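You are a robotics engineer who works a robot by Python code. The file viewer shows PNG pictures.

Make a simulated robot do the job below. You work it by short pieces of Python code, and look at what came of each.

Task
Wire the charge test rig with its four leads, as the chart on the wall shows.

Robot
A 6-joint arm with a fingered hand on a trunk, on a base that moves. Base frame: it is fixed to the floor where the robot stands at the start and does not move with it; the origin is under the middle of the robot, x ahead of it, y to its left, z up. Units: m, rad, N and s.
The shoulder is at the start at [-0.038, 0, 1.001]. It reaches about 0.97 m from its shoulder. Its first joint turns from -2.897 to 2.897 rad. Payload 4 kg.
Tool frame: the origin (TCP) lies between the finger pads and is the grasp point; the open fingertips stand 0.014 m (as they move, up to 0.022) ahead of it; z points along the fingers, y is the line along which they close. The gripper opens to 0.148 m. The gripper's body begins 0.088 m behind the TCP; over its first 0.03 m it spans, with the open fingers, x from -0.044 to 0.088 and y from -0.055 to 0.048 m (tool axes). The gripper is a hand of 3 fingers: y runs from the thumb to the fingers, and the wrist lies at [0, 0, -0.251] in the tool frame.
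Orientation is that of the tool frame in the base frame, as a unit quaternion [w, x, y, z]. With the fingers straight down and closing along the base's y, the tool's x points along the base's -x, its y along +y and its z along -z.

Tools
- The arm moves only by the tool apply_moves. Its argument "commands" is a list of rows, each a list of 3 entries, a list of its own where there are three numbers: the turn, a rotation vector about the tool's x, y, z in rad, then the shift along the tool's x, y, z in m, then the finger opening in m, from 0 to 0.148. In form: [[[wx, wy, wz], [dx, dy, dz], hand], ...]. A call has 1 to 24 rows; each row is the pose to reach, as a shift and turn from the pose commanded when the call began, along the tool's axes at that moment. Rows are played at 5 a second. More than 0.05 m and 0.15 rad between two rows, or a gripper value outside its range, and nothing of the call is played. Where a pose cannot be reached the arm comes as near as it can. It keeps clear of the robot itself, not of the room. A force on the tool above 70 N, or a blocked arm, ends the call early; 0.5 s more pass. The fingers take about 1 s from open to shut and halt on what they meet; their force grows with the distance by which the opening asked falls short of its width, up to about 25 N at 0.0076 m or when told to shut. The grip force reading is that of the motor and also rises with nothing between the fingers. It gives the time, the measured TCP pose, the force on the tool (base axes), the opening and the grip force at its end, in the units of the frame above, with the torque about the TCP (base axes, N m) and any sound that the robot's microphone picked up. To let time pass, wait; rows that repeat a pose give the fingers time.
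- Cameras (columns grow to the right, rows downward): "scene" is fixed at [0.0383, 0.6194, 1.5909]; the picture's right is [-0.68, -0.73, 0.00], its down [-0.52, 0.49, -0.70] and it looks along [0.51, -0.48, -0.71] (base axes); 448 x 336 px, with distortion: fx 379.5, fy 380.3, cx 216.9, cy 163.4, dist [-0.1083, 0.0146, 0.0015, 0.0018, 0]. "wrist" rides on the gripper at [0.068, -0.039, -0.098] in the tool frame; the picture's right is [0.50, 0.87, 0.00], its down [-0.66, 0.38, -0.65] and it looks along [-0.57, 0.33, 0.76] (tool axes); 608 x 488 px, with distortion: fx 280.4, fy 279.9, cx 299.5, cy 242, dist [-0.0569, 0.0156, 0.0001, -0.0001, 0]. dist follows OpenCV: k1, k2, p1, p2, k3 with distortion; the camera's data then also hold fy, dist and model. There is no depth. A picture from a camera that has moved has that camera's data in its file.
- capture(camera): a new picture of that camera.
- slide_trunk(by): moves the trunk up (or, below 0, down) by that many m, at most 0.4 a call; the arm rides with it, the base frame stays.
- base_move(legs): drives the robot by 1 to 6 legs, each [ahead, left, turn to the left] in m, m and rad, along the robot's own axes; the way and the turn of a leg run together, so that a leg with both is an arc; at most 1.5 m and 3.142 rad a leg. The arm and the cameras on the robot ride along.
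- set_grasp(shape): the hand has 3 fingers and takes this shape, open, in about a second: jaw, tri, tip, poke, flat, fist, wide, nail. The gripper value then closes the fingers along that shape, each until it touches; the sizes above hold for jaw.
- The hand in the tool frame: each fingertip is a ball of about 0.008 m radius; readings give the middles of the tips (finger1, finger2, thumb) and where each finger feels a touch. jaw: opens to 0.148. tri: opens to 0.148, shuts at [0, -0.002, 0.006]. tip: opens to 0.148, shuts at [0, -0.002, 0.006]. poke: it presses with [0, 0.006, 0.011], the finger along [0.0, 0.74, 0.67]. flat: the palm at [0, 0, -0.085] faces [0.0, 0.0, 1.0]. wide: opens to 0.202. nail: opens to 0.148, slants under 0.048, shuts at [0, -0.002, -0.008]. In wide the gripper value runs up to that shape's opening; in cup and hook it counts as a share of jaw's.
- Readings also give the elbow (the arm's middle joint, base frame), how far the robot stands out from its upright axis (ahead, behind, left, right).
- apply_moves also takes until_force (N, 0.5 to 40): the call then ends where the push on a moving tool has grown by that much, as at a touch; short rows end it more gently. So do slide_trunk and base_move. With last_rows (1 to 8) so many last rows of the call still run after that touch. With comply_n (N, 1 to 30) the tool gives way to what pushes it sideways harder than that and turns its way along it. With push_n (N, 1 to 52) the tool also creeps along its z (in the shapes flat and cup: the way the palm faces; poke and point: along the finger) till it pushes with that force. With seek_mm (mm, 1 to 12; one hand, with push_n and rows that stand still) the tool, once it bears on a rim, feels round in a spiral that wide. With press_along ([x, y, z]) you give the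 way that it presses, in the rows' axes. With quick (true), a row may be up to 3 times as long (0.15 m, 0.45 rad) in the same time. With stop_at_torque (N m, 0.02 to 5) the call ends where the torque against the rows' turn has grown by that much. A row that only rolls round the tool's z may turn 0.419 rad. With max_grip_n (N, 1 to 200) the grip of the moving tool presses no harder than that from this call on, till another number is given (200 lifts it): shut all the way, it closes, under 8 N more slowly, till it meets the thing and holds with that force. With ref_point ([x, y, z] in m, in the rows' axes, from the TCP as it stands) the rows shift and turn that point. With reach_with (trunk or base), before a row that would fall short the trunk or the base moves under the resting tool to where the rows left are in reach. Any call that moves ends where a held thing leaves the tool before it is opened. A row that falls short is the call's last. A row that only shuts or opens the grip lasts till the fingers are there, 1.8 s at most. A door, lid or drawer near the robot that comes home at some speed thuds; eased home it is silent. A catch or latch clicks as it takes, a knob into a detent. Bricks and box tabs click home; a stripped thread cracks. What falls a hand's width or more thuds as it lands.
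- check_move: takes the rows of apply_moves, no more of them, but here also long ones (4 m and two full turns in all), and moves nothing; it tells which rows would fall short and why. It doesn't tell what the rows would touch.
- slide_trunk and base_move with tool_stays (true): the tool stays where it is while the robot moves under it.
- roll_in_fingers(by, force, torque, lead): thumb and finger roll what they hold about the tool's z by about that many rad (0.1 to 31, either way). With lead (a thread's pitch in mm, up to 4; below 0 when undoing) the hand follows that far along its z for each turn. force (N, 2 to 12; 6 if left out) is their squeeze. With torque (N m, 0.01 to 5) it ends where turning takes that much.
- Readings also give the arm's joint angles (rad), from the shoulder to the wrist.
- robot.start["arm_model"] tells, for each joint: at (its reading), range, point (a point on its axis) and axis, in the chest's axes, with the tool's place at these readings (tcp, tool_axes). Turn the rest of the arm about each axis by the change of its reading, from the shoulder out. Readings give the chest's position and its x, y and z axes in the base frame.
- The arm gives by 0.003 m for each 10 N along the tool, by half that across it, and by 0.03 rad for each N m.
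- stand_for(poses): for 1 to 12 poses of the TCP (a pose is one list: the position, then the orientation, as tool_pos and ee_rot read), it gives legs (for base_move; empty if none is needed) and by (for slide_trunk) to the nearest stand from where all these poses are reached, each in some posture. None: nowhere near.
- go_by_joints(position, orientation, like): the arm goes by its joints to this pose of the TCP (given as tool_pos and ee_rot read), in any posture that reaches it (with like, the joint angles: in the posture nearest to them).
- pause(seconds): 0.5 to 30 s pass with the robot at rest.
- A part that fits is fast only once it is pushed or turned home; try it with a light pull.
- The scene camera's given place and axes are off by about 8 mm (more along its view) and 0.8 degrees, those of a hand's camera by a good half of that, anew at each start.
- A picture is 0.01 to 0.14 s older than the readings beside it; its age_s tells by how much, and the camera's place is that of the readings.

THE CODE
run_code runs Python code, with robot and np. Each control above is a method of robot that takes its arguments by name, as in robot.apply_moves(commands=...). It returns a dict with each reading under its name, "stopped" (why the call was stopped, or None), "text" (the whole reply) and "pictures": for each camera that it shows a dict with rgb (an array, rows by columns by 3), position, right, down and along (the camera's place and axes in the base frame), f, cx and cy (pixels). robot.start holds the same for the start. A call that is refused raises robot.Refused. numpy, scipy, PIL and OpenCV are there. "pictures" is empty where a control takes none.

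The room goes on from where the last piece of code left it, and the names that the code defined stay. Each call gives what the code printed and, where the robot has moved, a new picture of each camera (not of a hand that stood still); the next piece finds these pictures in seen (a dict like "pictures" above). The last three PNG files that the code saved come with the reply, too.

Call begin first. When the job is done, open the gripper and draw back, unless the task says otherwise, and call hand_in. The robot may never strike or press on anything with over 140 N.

Request:
begin()

```text
The code runs in /workdir/runs/start0.
t: 0.0
tool_pos: [0.3265, 0.1147, 1.1066]
ee_rot: [0.0, 0.0, 1.0, 0.0]
wrist_force: [0.3, -0.1, 0.1]
moment: [0.01, -0.02, -0.02]
gripper_width: 0.1481
finger_force: 0.1
shape: jaw
fingertips: [[0.0715, 0.0406, 0.0063], [-0.0715, 0.0405, 0.0065], [0.0001, -0.0818, 0.0063]]
joint angles: [-0.382, -0.195, 0.0, 1.744, -0.073, 1.41, -1.183]
elbow: [0.0021, -0.0106, 1.3765]
trunk travel left (down, up): [-0.15, 0.167]
robot x, y, heading: [-0.0006, 0.0027, -0.001]
stands out: [0.409, 0.316, 0.344, 0.26]
chest position: [-0.0671, -0.0004, 1.0067]
chest axes: [[0.9806, 0.0, -0.196], [0.0, 1.0, 0.0], [0.196, 0.0, 0.9806]]
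at 0 s; pictures: scene, wrist
```

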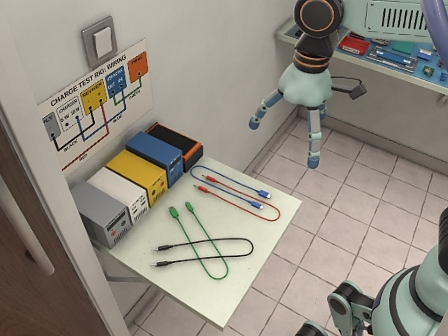

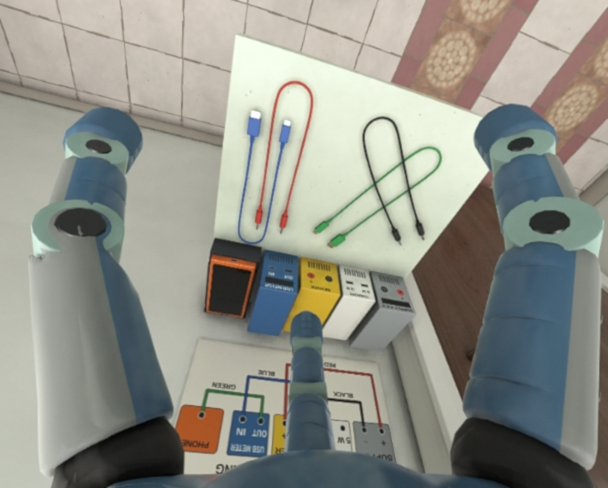

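```python
import numpy as np, cv2, os
from PIL import Image
print(os.getcwd())
for k,v in robot.start.items():
    if k not in('pictures','text'): print(k, v)
for c,p in robot.start['pictures'].items():
    print(c,{k:v for k,v in p.items() if k!='rgb'})
def up(rgb,name,box=None,s=3):
    im=Image.fromarray(rgb)
    if box: im=im.crop(box)
    im=im.resize((int(im.width*s),int(im.height*s)),Image.BICUBIC); im.save(name)
up(robot.start['pictures']['scene']['rgb'],'a.png',(20,20,320,336),4)
up(robot.start['pictures']['wrist']['rgb'],'b.png',(160,20,500,488),3)
```

```text
/workdir/runs/start0
stopped None
t 0.0
tool_pos [0.3265, 0.1147, 1.1066]
ee_rot [0.0, 0.0, 1.0, 0.0]
wrist_force [0.3, -0.1, 0.1]
moment [0.01, -0.02, -0.02]
gripper_width 0.1481
finger_force 0.1
shape jaw
fingertips [[0.0715, 0.0406, 0.0063], [-0.0715, 0.0405, 0.0065], [0.0001, -0.0818, 0.0063]]
joint angles [-0.382, -0.195, 0.0, 1.744, -0.073, 1.41, -1.183]
elbow [0.0021, -0.0106, 1.3765]
trunk travel left (down, up) [-0.15, 0.167]
robot x, y, heading [-0.0006, 0.0027, -0.001]
stands out [0.409, 0.316, 0.344, 0.26]
chest position [-0.0671, -0.0004, 1.0067]
chest axes [[0.9806, 0.0, -0.196], [0.0, 1.0, 0.0], [0.196, 0.0, 0.9806]]
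arm_model {'at': [-0.38153, -0.19618, 0.0, 1.74428, -0.074, 1.41058, -1.18403], 'range': [[-2.86234, 2.86234], [-1.46608, 2.05949], [0.0, 0.0], [0.03491, 2.56563], [-2.86234, 2.86234], [-2.00713, 2.00713], [-3.00197, 3.00197]], 'point': [[0.03, 0.0, -0.1675], [0.03, 0.0, 0.0], [0.0097, -0.0082, 0.1102], [-0.0031, -0.0133, 0.3746], [0.0987, 0.0276, 0.4152], [0.3167, 0.115, 0.4205], [0.3304, 0.1151, 0.3519]], 'axis': [[0.0, 0.0, -1.0], [-0.3724, 0.9281, 0.0], [0.0, 0.0, 0.0], [-0.3724, 0.9281, 0.0], [0.9278, 0.3723, 0.0228], [-0.3698, 0.9262, -0.0739], [0.1961, 0.0, -0.9806]], 'slides': [False, False, False, False, False, False, False], 'tcp': [0.3659, 0.1151, 0.1747], 'tool_axes': [[-0.9806, 0.0001, -0.1961], [0.0, 1.0, 0.0001], [0.1961, 0.0, -0.9806]]}
scene {'position': array([0.0383, 0.6194, 1.5909]), 'right': array([-0.6808, -0.7324,  0.    ]), 'down': array([-0.5227,  0.4859, -0.7005]), 'along': array([ 0.513 , -0.4769, -0.7137]), 'f': 379.5, 'cx': 216.9, 'cy': 163.4, 'fy': 380.3, 'dist': array([-0.1083,  0.0146,  0.0015,  0.0018,  0.    ]), 'model': 'radial', 'age_s': 0.079}
wrist {'position': array([0.2597, 0.0753, 1.2035]), 'right': array([-0.4983,  0.8671,  0.0017]), 'down': array([0.6574, 0.3765, 0.6528]), 'along': array([ 0.5654,  0.3263, -0.7575]), 'f': 280.4, 'cx': 299.5, 'cy': 242.0, 'fy': 279.9, 'dist': array([-0.0569,  0.0156,  0.0001, -0.0001,  0.    ]), 'model': 'radial', 'age_s': 0.077}
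at 0 s; pictures: a.png, b.png
```

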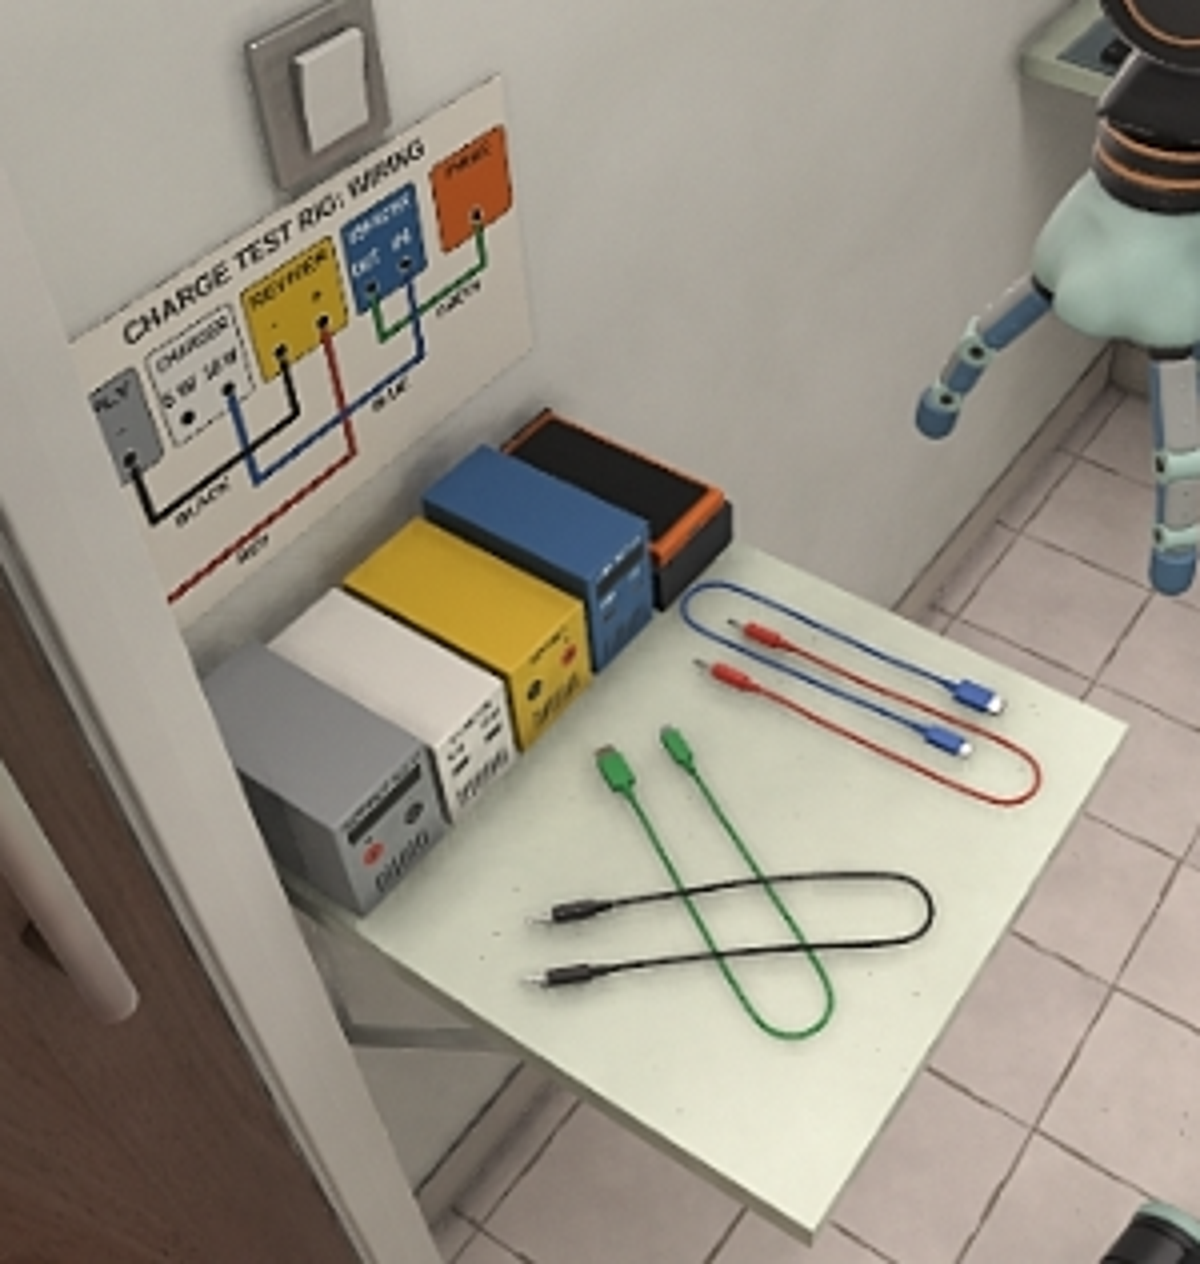

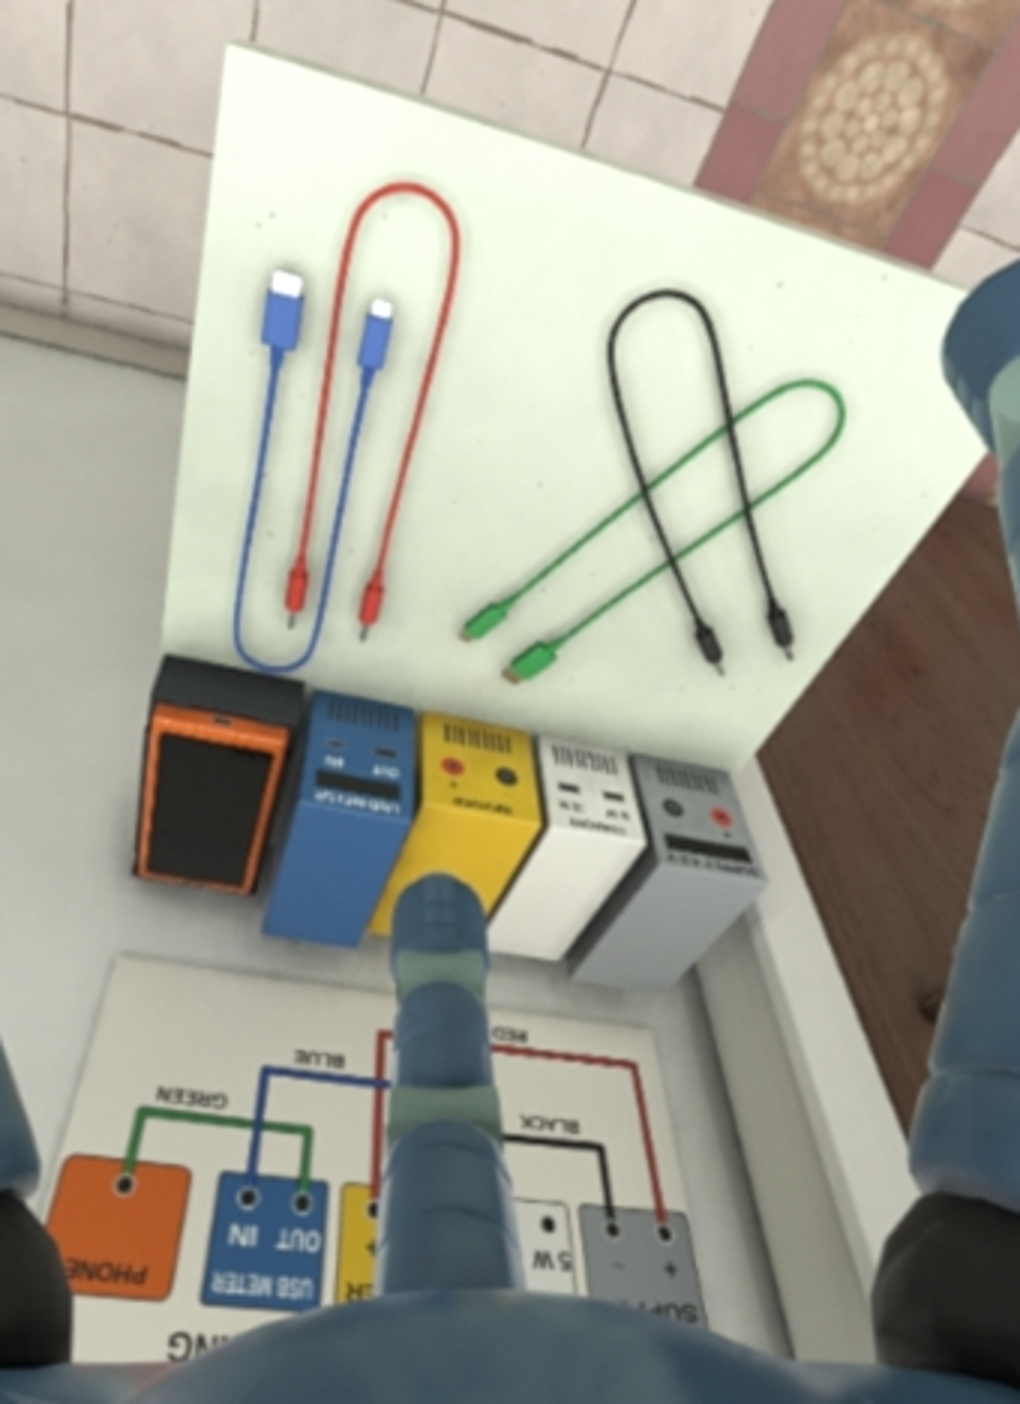

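```python
from scipy.spatial.transform import Rotation as Rot
np.set_printoptions(precision=4,suppress=True,linewidth=150)
def Kof(p): return np.array([[p['f'],0,p['cx']],[0,p['fy'],p['cy']],[0,0,1.]])
def Rof(p): return np.array([p['right'],p['down'],p['along']],float).T
def ray(p,uv):
    n=cv2.undistortPointsIter(np.array([[uv]],float),Kof(p),np.array(p['dist'],float),None,None,(3,50,1e-9))[0,0]
    d=Rof(p)@np.array([n[0],n[1],1.]); return np.array(p['position'],float),d/np.linalg.norm(d)
def proj(p,X):
    X=np.atleast_2d(np.array(X,float)); Xc=(X-p['position'])@Rof(p)
    uv,_=cv2.projectPoints(Xc,np.zeros(3),np.zeros(3),Kof(p),np.array(p['dist'],float)); return uv[:,0].squeeze()
def onplane(p,uv,z=None,n=None,d=None):
    o,v=ray(p,uv)
    if n is None: n=np.array([0,0,1.]); d=z
    return o+v*(d-n@o)/(n@v)
def tri(obs):
    A=np.zeros((3,3));b=np.zeros(3)
    for p,uv in obs:
        o,v=ray(p,uv);M=np.eye(3)-np.outer(v,v);A+=M;b+=M@o
    X=np.linalg.solve(A,b)
    return X,[np.round(proj(p,X)-uv,1) for p,uv in obs]
S0=robot.start['pictures']['scene'];W0=robot.start['pictures']['wrist']
def s_(x,y): return (20+(x+.5)/4-.5,20+(y+.5)/4-.5)
def w_(x,y): return (160+(x+.5)/3-.5,20+(y+.5)/3-.5)
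pairs={'table near right':((1128,724),(228,43)),'blueA':((978,697),(283,322)),'blueC':((945,741),(376,342)),'red1':((762,635),(297,590)),'red2':((730,676),(371,605)),
'greenC':((677,747),(485,621)),'greenA':((616,770),(533,661)),'blk1':((575,910),(709,645)),'blk2':((568,975),(781,629)),
'sup+':((373,853),(720,818)),'sup-':((414,812),(673,807)),'yel-':((534,690),(507,776)),'yel+':((569,654),(453,766)),'ch_l':((460,769),(613,797)),'ch_r':((493,732),(569,788)),
'chart phone':((477,215),(124,1185)),'chart IN':((405,264),(248,1197)),'chart sup-':((130,458),(612,1229)),'gray top near left':((340,828),(767,880))}
for k,(a,b) in pairs.items(): print(k,*tri([(S0,s_(*a)),(W0,w_(*b))]))
```

```text
table near right [0.3282 0.0302 0.8201] [array([5.5, 2.2]), array([-0.3, 15.5])]
blueA [0.4132 0.088  0.8168] [array([3.6, 3. ]), array([-2.3,  9. ])]
blueC [0.4021 0.1299 0.8156] [array([4.2, 3.4]), array([-2.7,  9.8])]
red1 [0.5537 0.156  0.8102] [array([2.6, 4.1]), array([-3.3,  6.8])]
red2 [0.5395 0.1977 0.8131] [array([2.7, 4. ]), array([-3.1,  6.6])]
greenC [0.5165 0.2622 0.8139] [array([3.1, 4.3]), array([-3.1,  6.9])]
greenA [0.5268 0.3037 0.8162] [array([3.1, 4.5]), array([-3.1,  6.7])]
blk1 [0.46   0.3858 0.8214] [array([3.7, 4.6]), array([-3.2,  6.9])]
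blk2 [0.4288 0.4144 0.8219] [array([4. , 4.5]), array([-3.3,  6.9])]
sup+ [0.5469 0.4625 0.8609] [array([2.9, 4.8]), array([-2.8,  5.8])]
sup- [0.5552 0.429  0.8598] [array([2.9, 4.9]), array([-3. ,  6.1])]
yel- [0.5863 0.3204 0.8558] [array([2.4, 4.5]), array([-3.1,  6. ])]
yel+ [0.5955 0.2861 0.8556] [array([2.3, 4.5]), array([-3.2,  6.1])]
ch_l [0.5668 0.39   0.8571] [array([2.4, 4.3]), array([-2.7,  5.4])]
ch_r [0.5744 0.3596 0.8581] [array([2.5, 4.6]), array([-3.,  6.])]
chart phone [0.8021 0.1895 1.049 ] [array([-0.1,  2.8]), array([-3.1,  3.9])]
chart IN [0.7826 0.2567 1.0505] [array([0.1, 3.3]), array([-3. ,  4.5])]
chart sup- [0.7198 0.4707 1.0555] [array([0.9, 4.7]), array([-2.5,  5.5])]
gray top near left [0.5393 0.4779 0.9086] [array([2.8, 5. ]), array([-2.9,  6. ])]
at 0 s; pictures: none, as the robot has not moved
```

```python
import time,datetime
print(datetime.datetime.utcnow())
def hold(w,n=2,**k): return robot.apply_moves(commands=[[[0,0,0],[0,0,0],w]]*n,**k)
r=hold(0.06); print(r['text']); print(r.keys())
ims=[]
for sh in ['jaw','tip','nail']:
    robot.set_grasp(shape=sh)
    for w in [0.05,0.03,0.016,0.008,0.0]:
        r=hold(w,3); print(sh,w,r['gripper_width'],r['fingertips'])
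        if w==0.016:
            ims.append((r['pictures']['wrist']['rgb'],r['pictures']['scene']['rgb']))
Image.fromarray(np.hstack([i[0] for i in ims])).save('a.png')
up(np.hstack([i[1][20:200,230:400] for i in ims]),'b.png',None,3)
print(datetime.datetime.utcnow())
```

```text
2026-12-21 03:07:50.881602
t: 2.5
tool_pos: [0.3265, 0.1147, 1.1066]
ee_rot: [0.0, 0.0, 1.0, 0.0]
wrist_force: [-0.7, -0.1, -0.6]
mean force: [0.17, 0.07, 0.14]
moment: [0.01, 0.03, 0.01]
gripper_width: 0.0605
finger_force: 0.1
shape: jaw
fingertips: [[0.0314, 0.0182, 0.0061], [-0.032, 0.0195, 0.0057], [-0.0004, -0.0374, 0.0055]]
joint angles: [-0.382, -0.195, 0.0, 1.744, -0.073, 1.41, -1.183]
elbow: [0.0021, -0.0106, 1.3765]
joints allow a turn about the tool's z of: [4.189, -1.745]
trunk travel left (down, up): [-0.15, 0.167]
robot x, y, heading: [-0.0006, 0.0027, -0.001]
stands out: [0.394, 0.316, 0.344, 0.26]
chest position: [-0.0671, -0.0004, 1.0067]
chest axes: [[0.9806, 0.0, -0.196], [0.0, 1.0, 0.0], [0.196, 0.0, 0.9806]]
dict_keys(['stopped', 'text', 't', 'tool_pos', 'ee_rot', 'wrist_force', 'mean force', 'moment', 'gripper_width', 'finger_force', 'shape', 'fingertips', 'joint angles', 'elbow', "joints allow a turn about the tool's z of", 'trunk travel left (down, up)', 'robot x, y, heading', 'stands out', 'chest position', 'chest axes', 'pictures'])
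jaw 0.05 0.0493 [[0.0278, 0.0158, 0.0054], [-0.028, 0.0168, 0.0063], [0.0005, -0.033, 0.0059]]
jaw 0.03 0.0287 [[0.019, 0.011, 0.0062], [-0.019, 0.0113, 0.006], [-0.0005, -0.0222, 0.0061]]
jaw 0.016 0.0152 [[0.0134, 0.0074, 0.005], [-0.0126, 0.007, 0.0056], [0.0001, -0.0153, 0.006]]
Traceback (most recent call last):
  File "code3", line 12, in <module>
    ims.append((r['pictures']['wrist']['rgb'],r['pictures']['scene']['rgb']))
                ~~~~~~~~~~~~~^^^^^^^^^
KeyError: 'wrist'
at 9 s; pictures: scene, wrist
```

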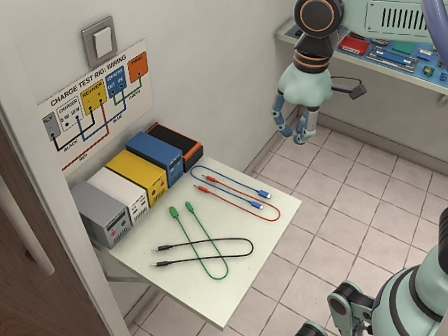

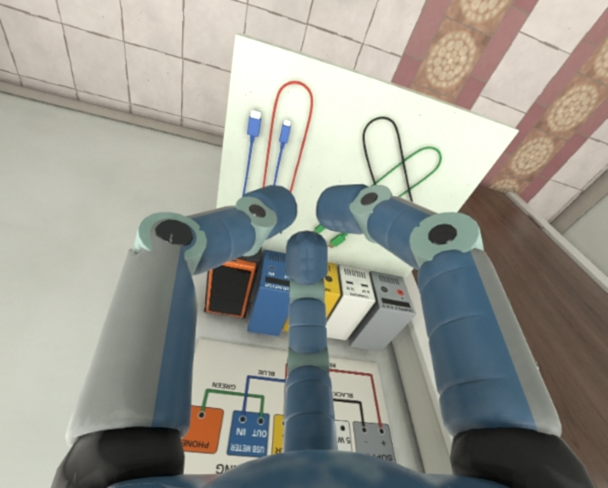

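```python
def cap(c='wrist'): return robot.capture(camera=c)['pictures'][c]
ims=[]
for sh in ['tri','tip','nail']:
    r=robot.set_grasp(shape=sh); print(sh,'open',r['gripper_width'],r['fingertips'])
    for w in [0.05,0.03,0.016,0.008,0.0]:
        r=hold(w,3); print(sh,w,r['gripper_width'],r['fingertips'],r['finger_force'])
        if w==0.016:
            ims.append((cap()['rgb'],cap('scene')['rgb']))
Image.fromarray(np.hstack([i[0] for i in ims])).save('a.png')
up(np.hstack([i[1][20:200,230:400] for i in ims]),'b.png',None,3)
```

```text
tri open 0.1392 [[0.0701, 0.04, 0.0059], [-0.0696, 0.0401, 0.0062], [-0.001, -0.0813, 0.0069]]
tri 0.05 0.0502 [[0.0277, 0.0165, 0.0063], [-0.0278, 0.0158, 0.0061], [-0.0001, -0.0325, 0.0056]] 0.0
tri 0.03 0.0299 [[0.0191, 0.0107, 0.0056], [-0.0194, 0.0108, 0.0056], [-0.0001, -0.0224, 0.0059]] 0.0
tri 0.016 0.0155 [[0.0143, 0.008, 0.0061], [-0.0138, 0.0082, 0.0066], [-0.0002, -0.0154, 0.0062]] 0.0
tri 0.008 0.0081 [[0.0101, 0.0055, 0.0058], [-0.0103, 0.0056, 0.0056], [-0.0002, -0.0122, 0.0055]] 0.0
tri 0.0 0.0 [[0.0047, 0.0032, 0.0042], [-0.0049, 0.0028, 0.0048], [0.0001, -0.0043, 0.0064]] 24.9
tip open 0.1396 [[0.0662, 0.0385, 0.0096], [-0.0652, 0.0384, 0.0087], [0.0003, -0.0751, 0.0095]]
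tip 0.05 0.0487 [[0.0279, 0.0161, 0.006], [-0.029, 0.0158, 0.0054], [-0.0002, -0.0328, 0.0057]] 0.1
tip 0.03 0.0302 [[0.0183, 0.0113, 0.0061], [-0.0193, 0.011, 0.0059], [0.0008, -0.0226, 0.0059]] 0.1
tip 0.016 0.0145 [[0.0102, 0.0051, 0.0032], [-0.0105, 0.0054, 0.0038], [-0.0004, -0.014, 0.0044]] 0.1
tip 0.008 0.0097 [[0.0103, 0.0061, 0.0047], [-0.0104, 0.0063, 0.0053], [0.0004, -0.0119, 0.006]] 0.0
tip 0.0 0.0002 [[0.0056, 0.0037, 0.005], [-0.0048, 0.0038, 0.005], [-0.0004, -0.005, 0.0047]] 25.2
nail open 0.1384 [[0.0656, 0.039, 0.0084], [-0.0664, 0.0381, 0.0085], [0.0003, -0.0755, 0.0096]]
nail 0.05 0.0498 [[0.0282, 0.0156, -0.0068], [-0.0286, 0.0158, -0.007], [-0.0004, -0.0322, -0.006]] 0.0
nail 0.03 0.0296 [[0.0205, 0.0112, -0.0081], [-0.0194, 0.011, -0.0078], [0.0002, -0.023, -0.0089]] 0.0
nail 0.016 0.0166 [[0.014, 0.0084, -0.0078], [-0.014, 0.0076, -0.008], [-0.0001, -0.0163, -0.0079]] 0.1
nail 0.008 0.008 [[0.009, 0.0049, -0.009], [-0.009, 0.0051, -0.0092], [0.0, -0.0118, -0.0082]] 0.0
nail 0.0 0.0001 [[0.005, 0.0024, -0.0074], [-0.0053, 0.0029, -0.0087], [0.0008, -0.0054, -0.0092]] 25.2
at 37 s; pictures: scene, wrist, a.png, b.png
```

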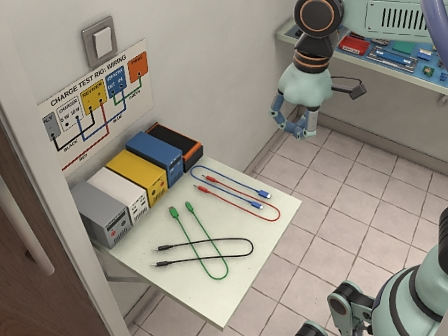

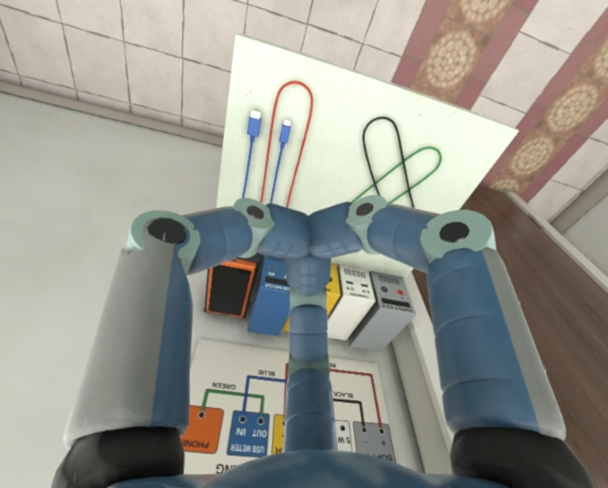

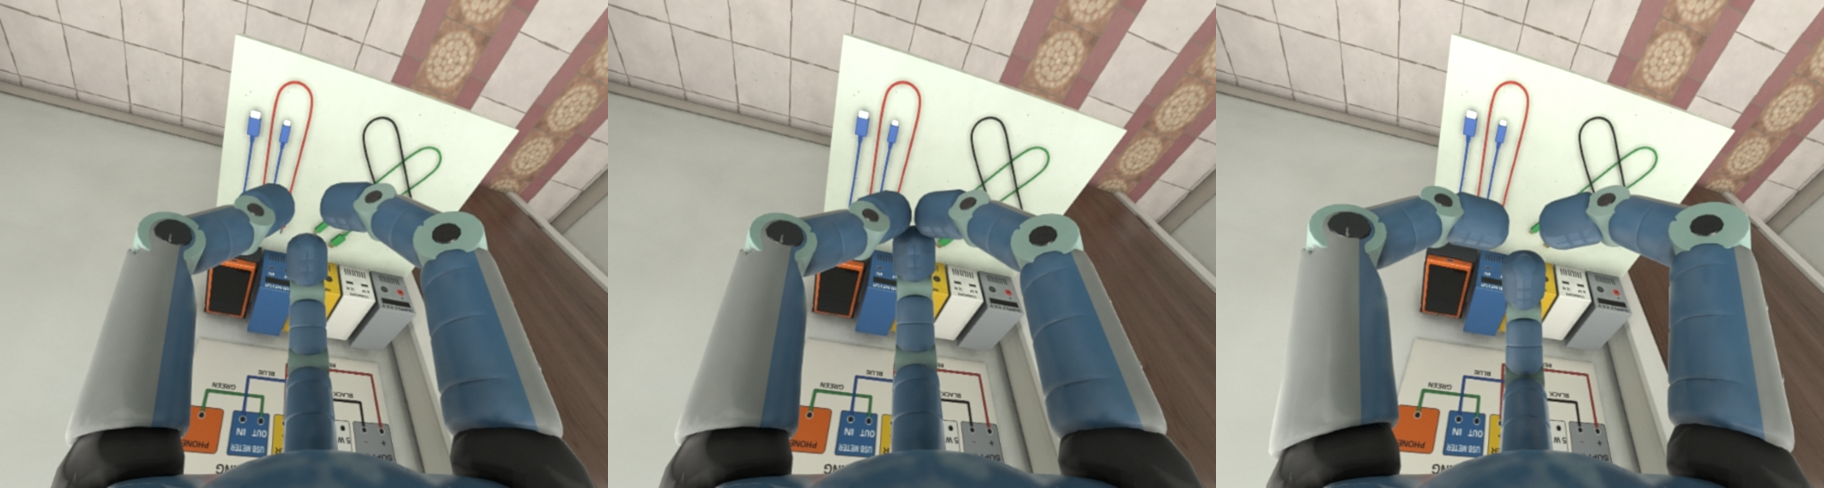

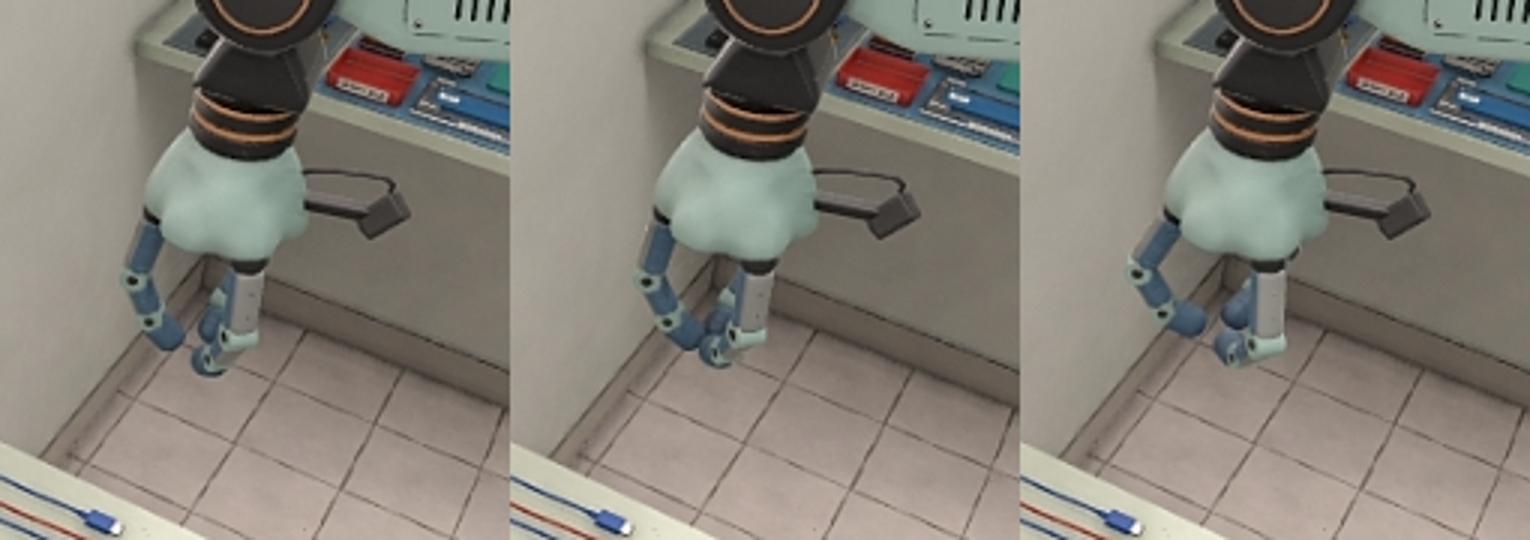

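```python
import pickle
ST={'r':None,'w':0.148}
def upd(r):
    ST['r']=r; return r
def pose(r=None):
    r=r or ST['r']; q=r['ee_rot']; return np.array(r['tool_pos']),Rot.from_quat([q[1],q[2],q[3],q[0]]).as_matrix()
def quat(R):
    q=Rot.from_matrix(R).as_quat(); return [q[3],q[0],q[1],q[2]]
def rows_to(p,R,w,dl=0.03,da=0.10,p0=None,R0=None,nmin=1):
    if p0 is None: p0,R0=pose()
    d=R0.T@(np.array(p)-p0); rv=Rot.from_matrix(R0.T@R).as_rotvec()
    n=max(nmin,int(np.ceil(np.linalg.norm(d)/dl)),int(np.ceil(np.linalg.norm(rv)/da)))
    return [[(rv*i/n).tolist(),(d*i/n).tolist(),float(w)] for i in range(1,n+1)]
def brief(r):
    p,R=pose(r)
    print('t',r['t'],'p',p,'F',r['wrist_force'],'w',r['gripper_width'],'ff',r['finger_force'],'q',r['joint angles'],'STOP:' if r['stopped'] else '',r['stopped'] or '')
def goto(p,R=None,w=None,dl=0.03,da=0.10,quiet=False,**k):
    if R is None: R=pose()[1]
    if w is None: w=ST['w']
    ST['w']=w
    for it in range(6):
        rows=rows_to(p,R,w,dl,da)
        r=upd(robot.apply_moves(commands=rows[:24],**k))
        if r['stopped'] or len(rows)<=24: break
    if not quiet or r['stopped']: brief(r)
    return r
def chk(p,R,w=None):
    rows=rows_to(p,R,ST['w'] if w is None else w,0.05,0.15)
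    if len(rows)>24: rows=rows_to(p,R,ST['w'],10,10,nmin=24)
    return robot.check_move(commands=rows)
PICS=[]
def shot(name=None):
    r=robot.capture(camera='wrist'); p=dict(r['pictures']['wrist'])
    if 'tool_pos' in r: upd(r)
    p['tp'],p['tR']=pose(); p['tips']=ST['r'].get('fingertips'); PICS.append(p)
    if name: Image.fromarray(p['rgb']).save(name)
    return p
def Rz(a): return Rot.from_euler('z',a,degrees=True).as_matrix()
def Ry(a): return Rot.from_euler('y',a,degrees=True).as_matrix()
def Rx(a): return Rot.from_euler('x',a,degrees=True).as_matrix()
RD=np.diag([-1.,1,-1])
YAW=16.0
def uvz(u,v,z): return Rz(YAW)@np.array([u,v,z])
def touv(p): return (Rz(YAW).T@np.array(p).T).T
r=upd(robot.set_grasp(shape='wide')); ST['w']=0.202
r=upd(hold(0.202,3)); brief(r)
r=robot.capture(camera='wrist'); print(r.keys())
p=shot(); print(len(PICS))
# camera heading is tool yaw +30 deg
R=Rz(YAW-30)@RD
print(chk(uvz(0.42,0.14,1.05),R)['text'])
goto(uvz(0.42,0.14,1.05),R); p=shot()
```

```text
t 38.5 p [0.3265 0.1147 1.1066] F [0.7, -0.1, 0.2] w 0.2013 ff 0.1 q [-0.382, -0.195, 0.0, 1.744, -0.073, 1.41, -1.183]  
dict_keys(['stopped', 'text', 'taken', 'pictures'])
1
every row is in reach
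fingertips at the last pose, as now bent (base frame): [[0.285, 0.327, 1.062], [0.469, 0.281, 1.061], [0.338, 0.145, 1.063]]
t 40.2 p [0.3644 0.253  1.0496] F [0.4, 0.1, 0.1] w 0.2013 ff 0.1 q [-0.651, 0.094, 0.0, 1.576, -0.127, 1.316, -0.658]
at 40 s; pictures: scene, wrist
```

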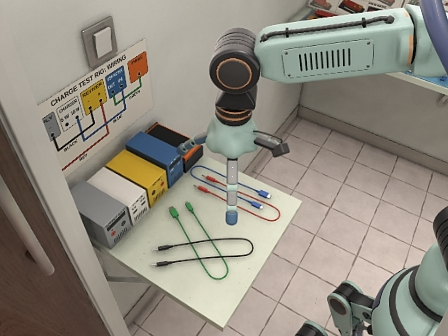

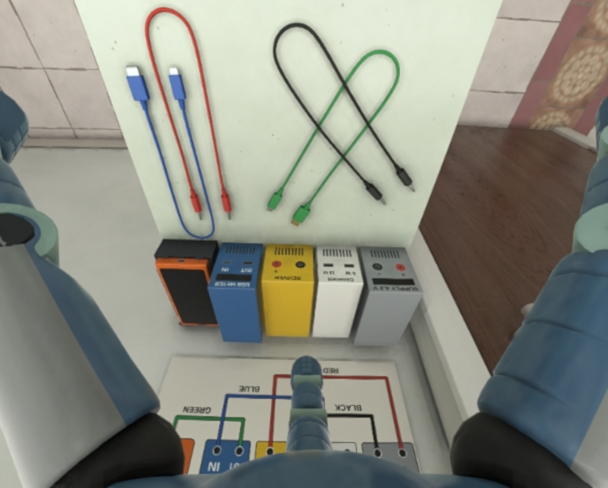

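```python
def Rview(head,tilt):
    # camera heading 'head' relative to rig normal, tool tilted forward by 'tilt' about the camera's horizontal axis
    return Rz(YAW+head)@Ry(-tilt)@Rz(-30)@RD
def save_rot(p,name,box=None,s=2):
    im=Image.fromarray(p['rgb'])
    if box: im=im.crop(box)
    im=im.resize((int(im.width*s),int(im.height*s)),Image.BICUBIC).rotate(180); im.save(name)
r=upd(robot.set_grasp(shape='jaw')); ST['w']=0.148
views=[((0.48,0.05,0.96),0,20),((0.48,0.14,0.94),0,25),((0.48,0.22,0.95),0,20)]
for i,(P,h,t) in enumerate(views):
    print(chk(uvz(*P),Rview(h,t))['text'].split('\n')[0])
    goto(uvz(*P),Rview(h,t)); robot.pause(seconds=0.5); upd(hold(ST['w'],1)); p=shot(); save_rot(p,'abc'[i]+'.png')
print(len(PICS))
```

```text
every row is in reach
t 42.5 p [0.4445 0.1796 0.9582] F [0.3, -0.5, 0.3] w 0.1476 ff 0.1 q [-0.412, 0.052, 0.0, 1.93, -0.187, 0.646, -0.805]  
every row is in reach
t 44.6 p [0.4259 0.2644 0.943 ] F [0.3, 0.1, -0.6] w 0.1476 ff 0.0 q [-0.634, 0.101, 0.0, 1.967, -0.503, 0.545, -0.337]  
every row is in reach
t 46.4 p [0.4011 0.345  0.948 ] F [0.7, 0.9, -0.1] w 0.1476 ff 0.1 q [-0.801, 0.222, 0.0, 1.777, -0.466, 0.744, -0.258]  
5
at 47 s; pictures: scene, wrist, a.png, b.png, c.png
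```

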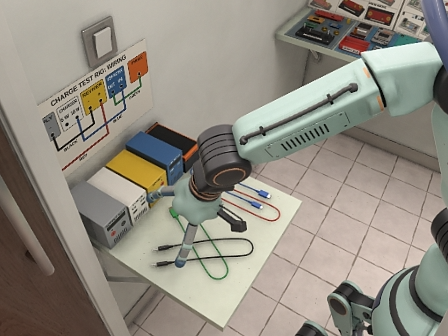

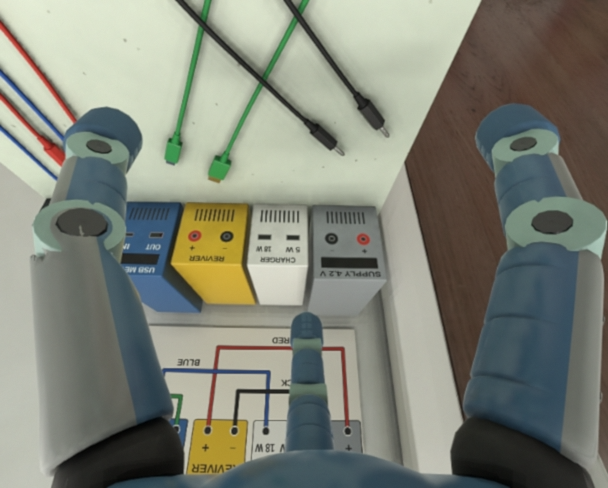

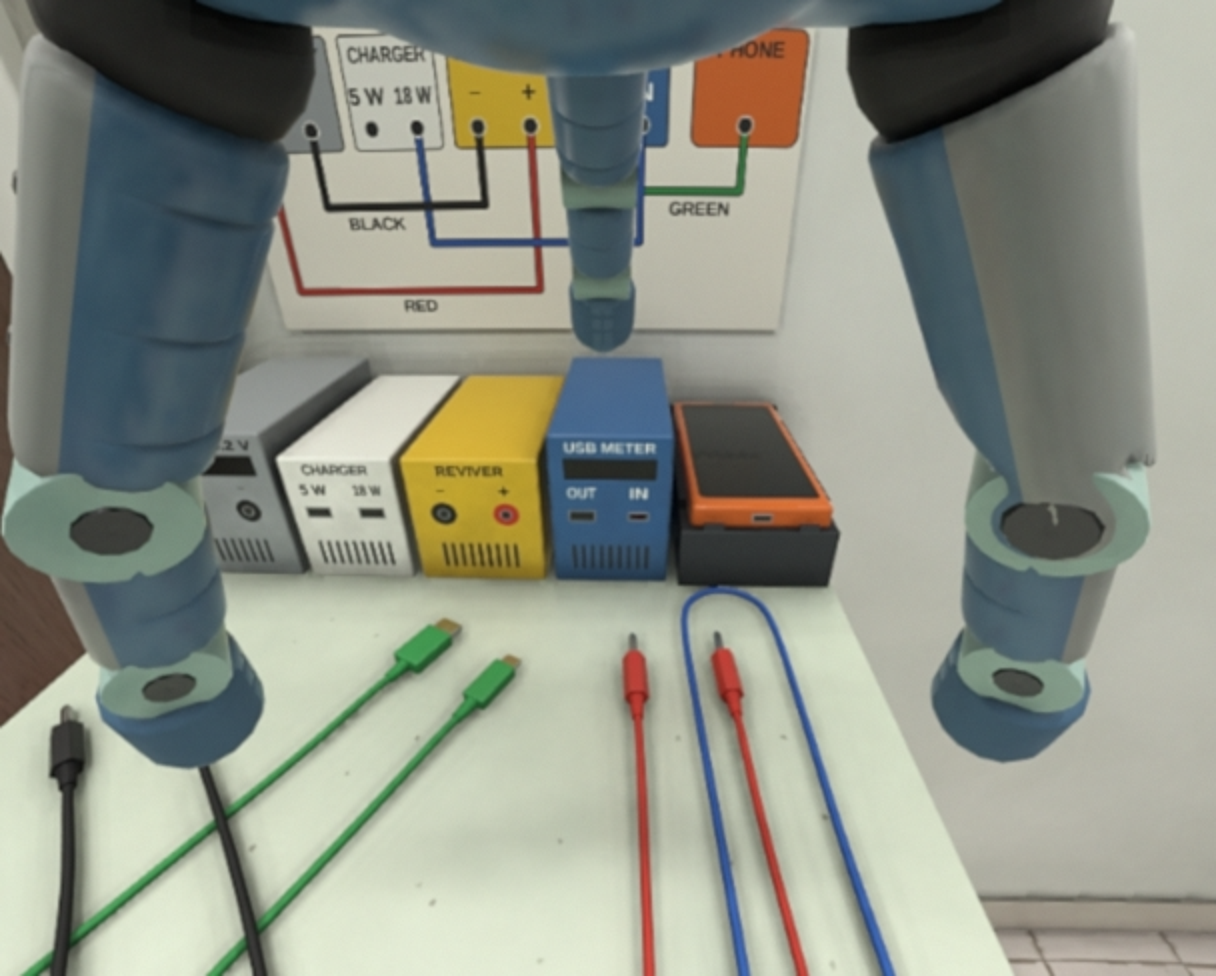

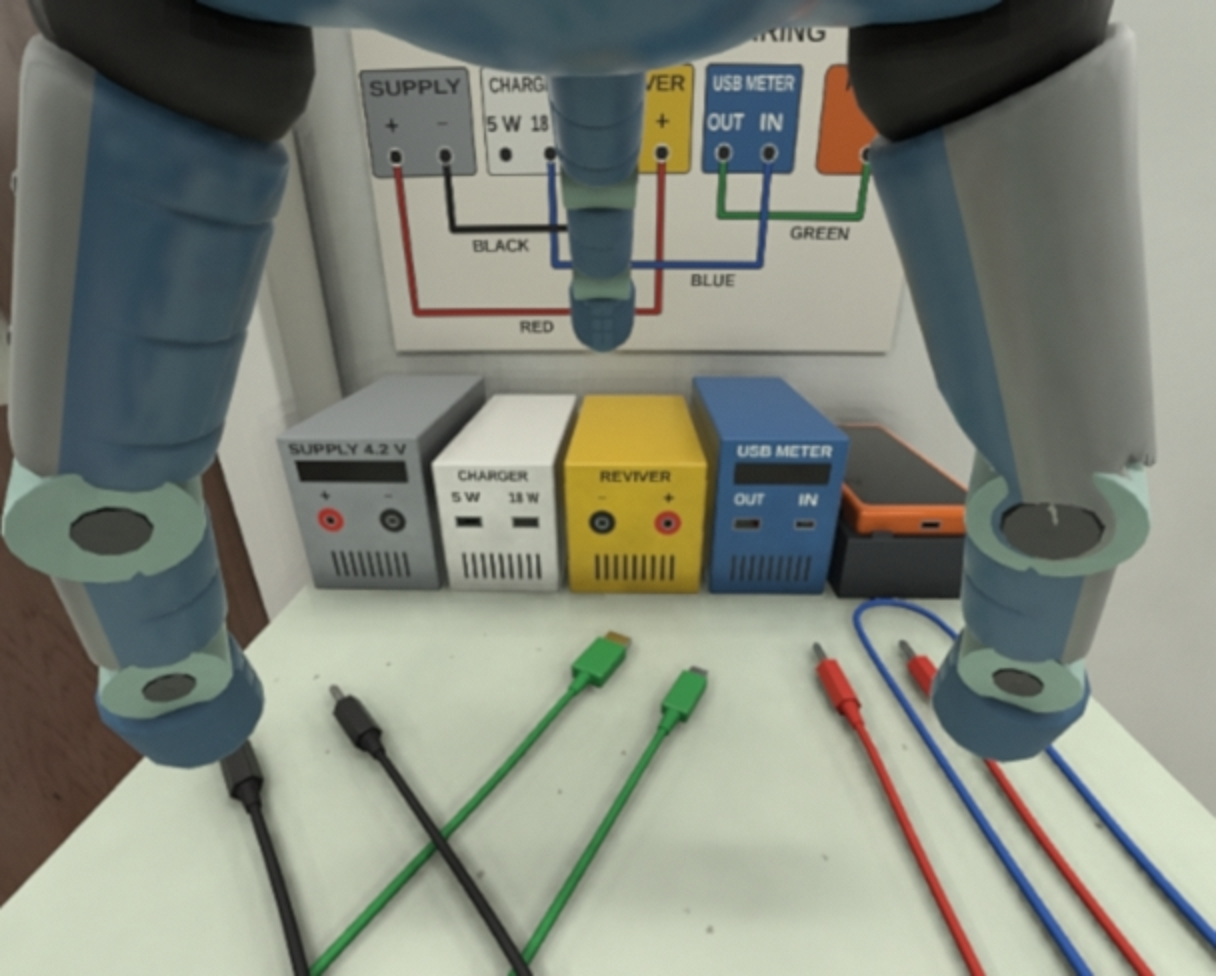

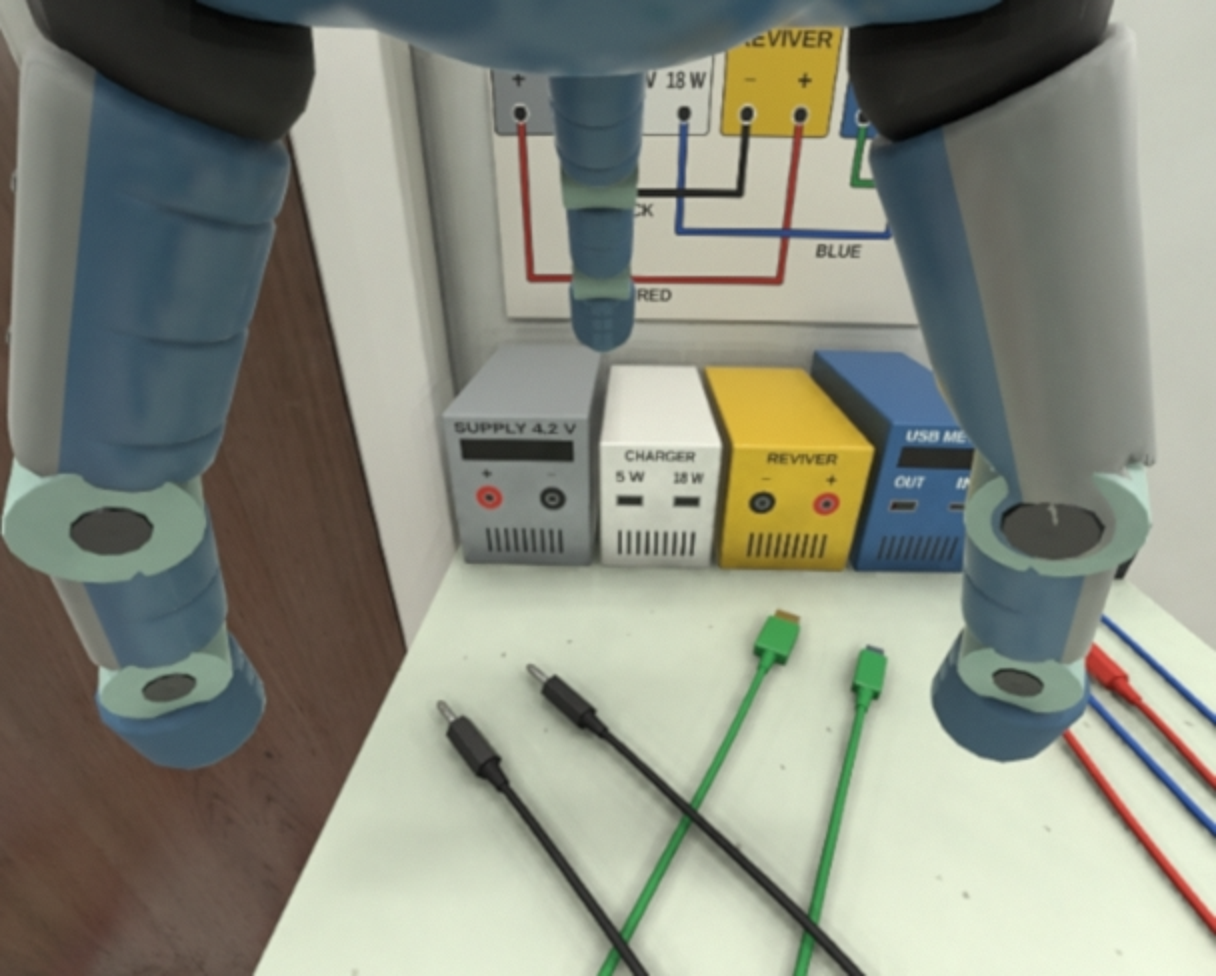

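```python
views=[((0.50,0.22,0.95),-35,5),((0.50,0.14,0.98),-60,0),((0.48,0.10,1.0),-20,-15),((0.50,0.05,0.96),35,10),((0.50,0.08,0.98),65,0),((0.48,0.08,1.02),100,0),((0.45,0.10,1.05),30,-10),((0.50,0.0,0.93),0,-20)]
ims=[]
for i,(P,h,t) in enumerate(views):
    c=chk(uvz(*P),Rview(h,t))['text'].split('\n')[0]; print(c)
    if 'every row' not in c: continue
    goto(uvz(*P),Rview(h,t)); robot.pause(seconds=0.5); upd(hold(ST['w'],1)); p=shot(); ims.append(p['rgb'][::-1,::-1])
print(len(PICS))
while len(ims)<8: ims.append(ims[0]*0)
Image.fromarray(np.vstack([np.hstack(ims[:2]),np.hstack(ims[2:4])])).save('a.png')
Image.fromarray(np.vstack([np.hstack(ims[4:6]),np.hstack(ims[6:8])])).save('b.png')
```

```text
every row is in reach
t 49.0 p [0.4188 0.3502 0.9513] F [0.0, 0.2, 0.0] w 0.1476 ff 0.1 q [-0.742, 0.41, 0.0, 1.403, -0.222, 1.152, 0.101]  
every row is in reach
t 51.2 p [0.4419 0.27   0.9796] F [-0.6, 0.3, -0.2] w 0.1476 ff 0.0 q [-0.567, 0.321, 0.0, 1.426, -0.112, 1.222, 0.314]  
every row is in reach
t 54.0 p [0.4335 0.2304 1.0002] F [0.6, 0.5, 0.0] w 0.1476 ff 0.2 q [-0.443, 0.4, 0.0, 1.244, 0.04, 1.548, -0.536]  
every row is in reach
t 57.4 p [0.4661 0.184  0.9594] F [0.2, 0.2, 0.5] w 0.1476 ff 0.1 q [-0.34, 0.197, 0.0, 1.669, 0.033, 0.941, -1.634]  
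every row is in reach
t 59.7 p [0.4584 0.2171 0.9825] F [0.4, 0.2, 0.1] w 0.1476 ff 0.1 q [-0.454, 0.297, 0.0, 1.447, -0.089, 1.223, -1.977]  
every row is in reach
t 62.3 p [0.4402 0.2076 1.0171] F [0.3, 0.4, 0.2] w 0.1476 ff 0.1 q [-0.463, 0.213, 0.0, 1.471, -0.093, 1.283, -2.595]  
every row is in reach
t 66.2 p [0.4049 0.2189 1.0521] F [0.2, -0.1, 0.0] w 0.1476 ff 0.1 q [-0.553, 0.251, 0.0, 1.337, -0.141, 1.553, -1.285]  
every row is in reach
t 68.6 p [0.4804 0.139  0.9274] F [-0.7, -0.8, -0.7] w 0.1476 ff 0.0 q [-0.284, 0.562, 0.0, 1.173, -0.054, 1.562, -1.021]  
13
at 69 s; pictures: scene, wrist, a.png, b.png
```

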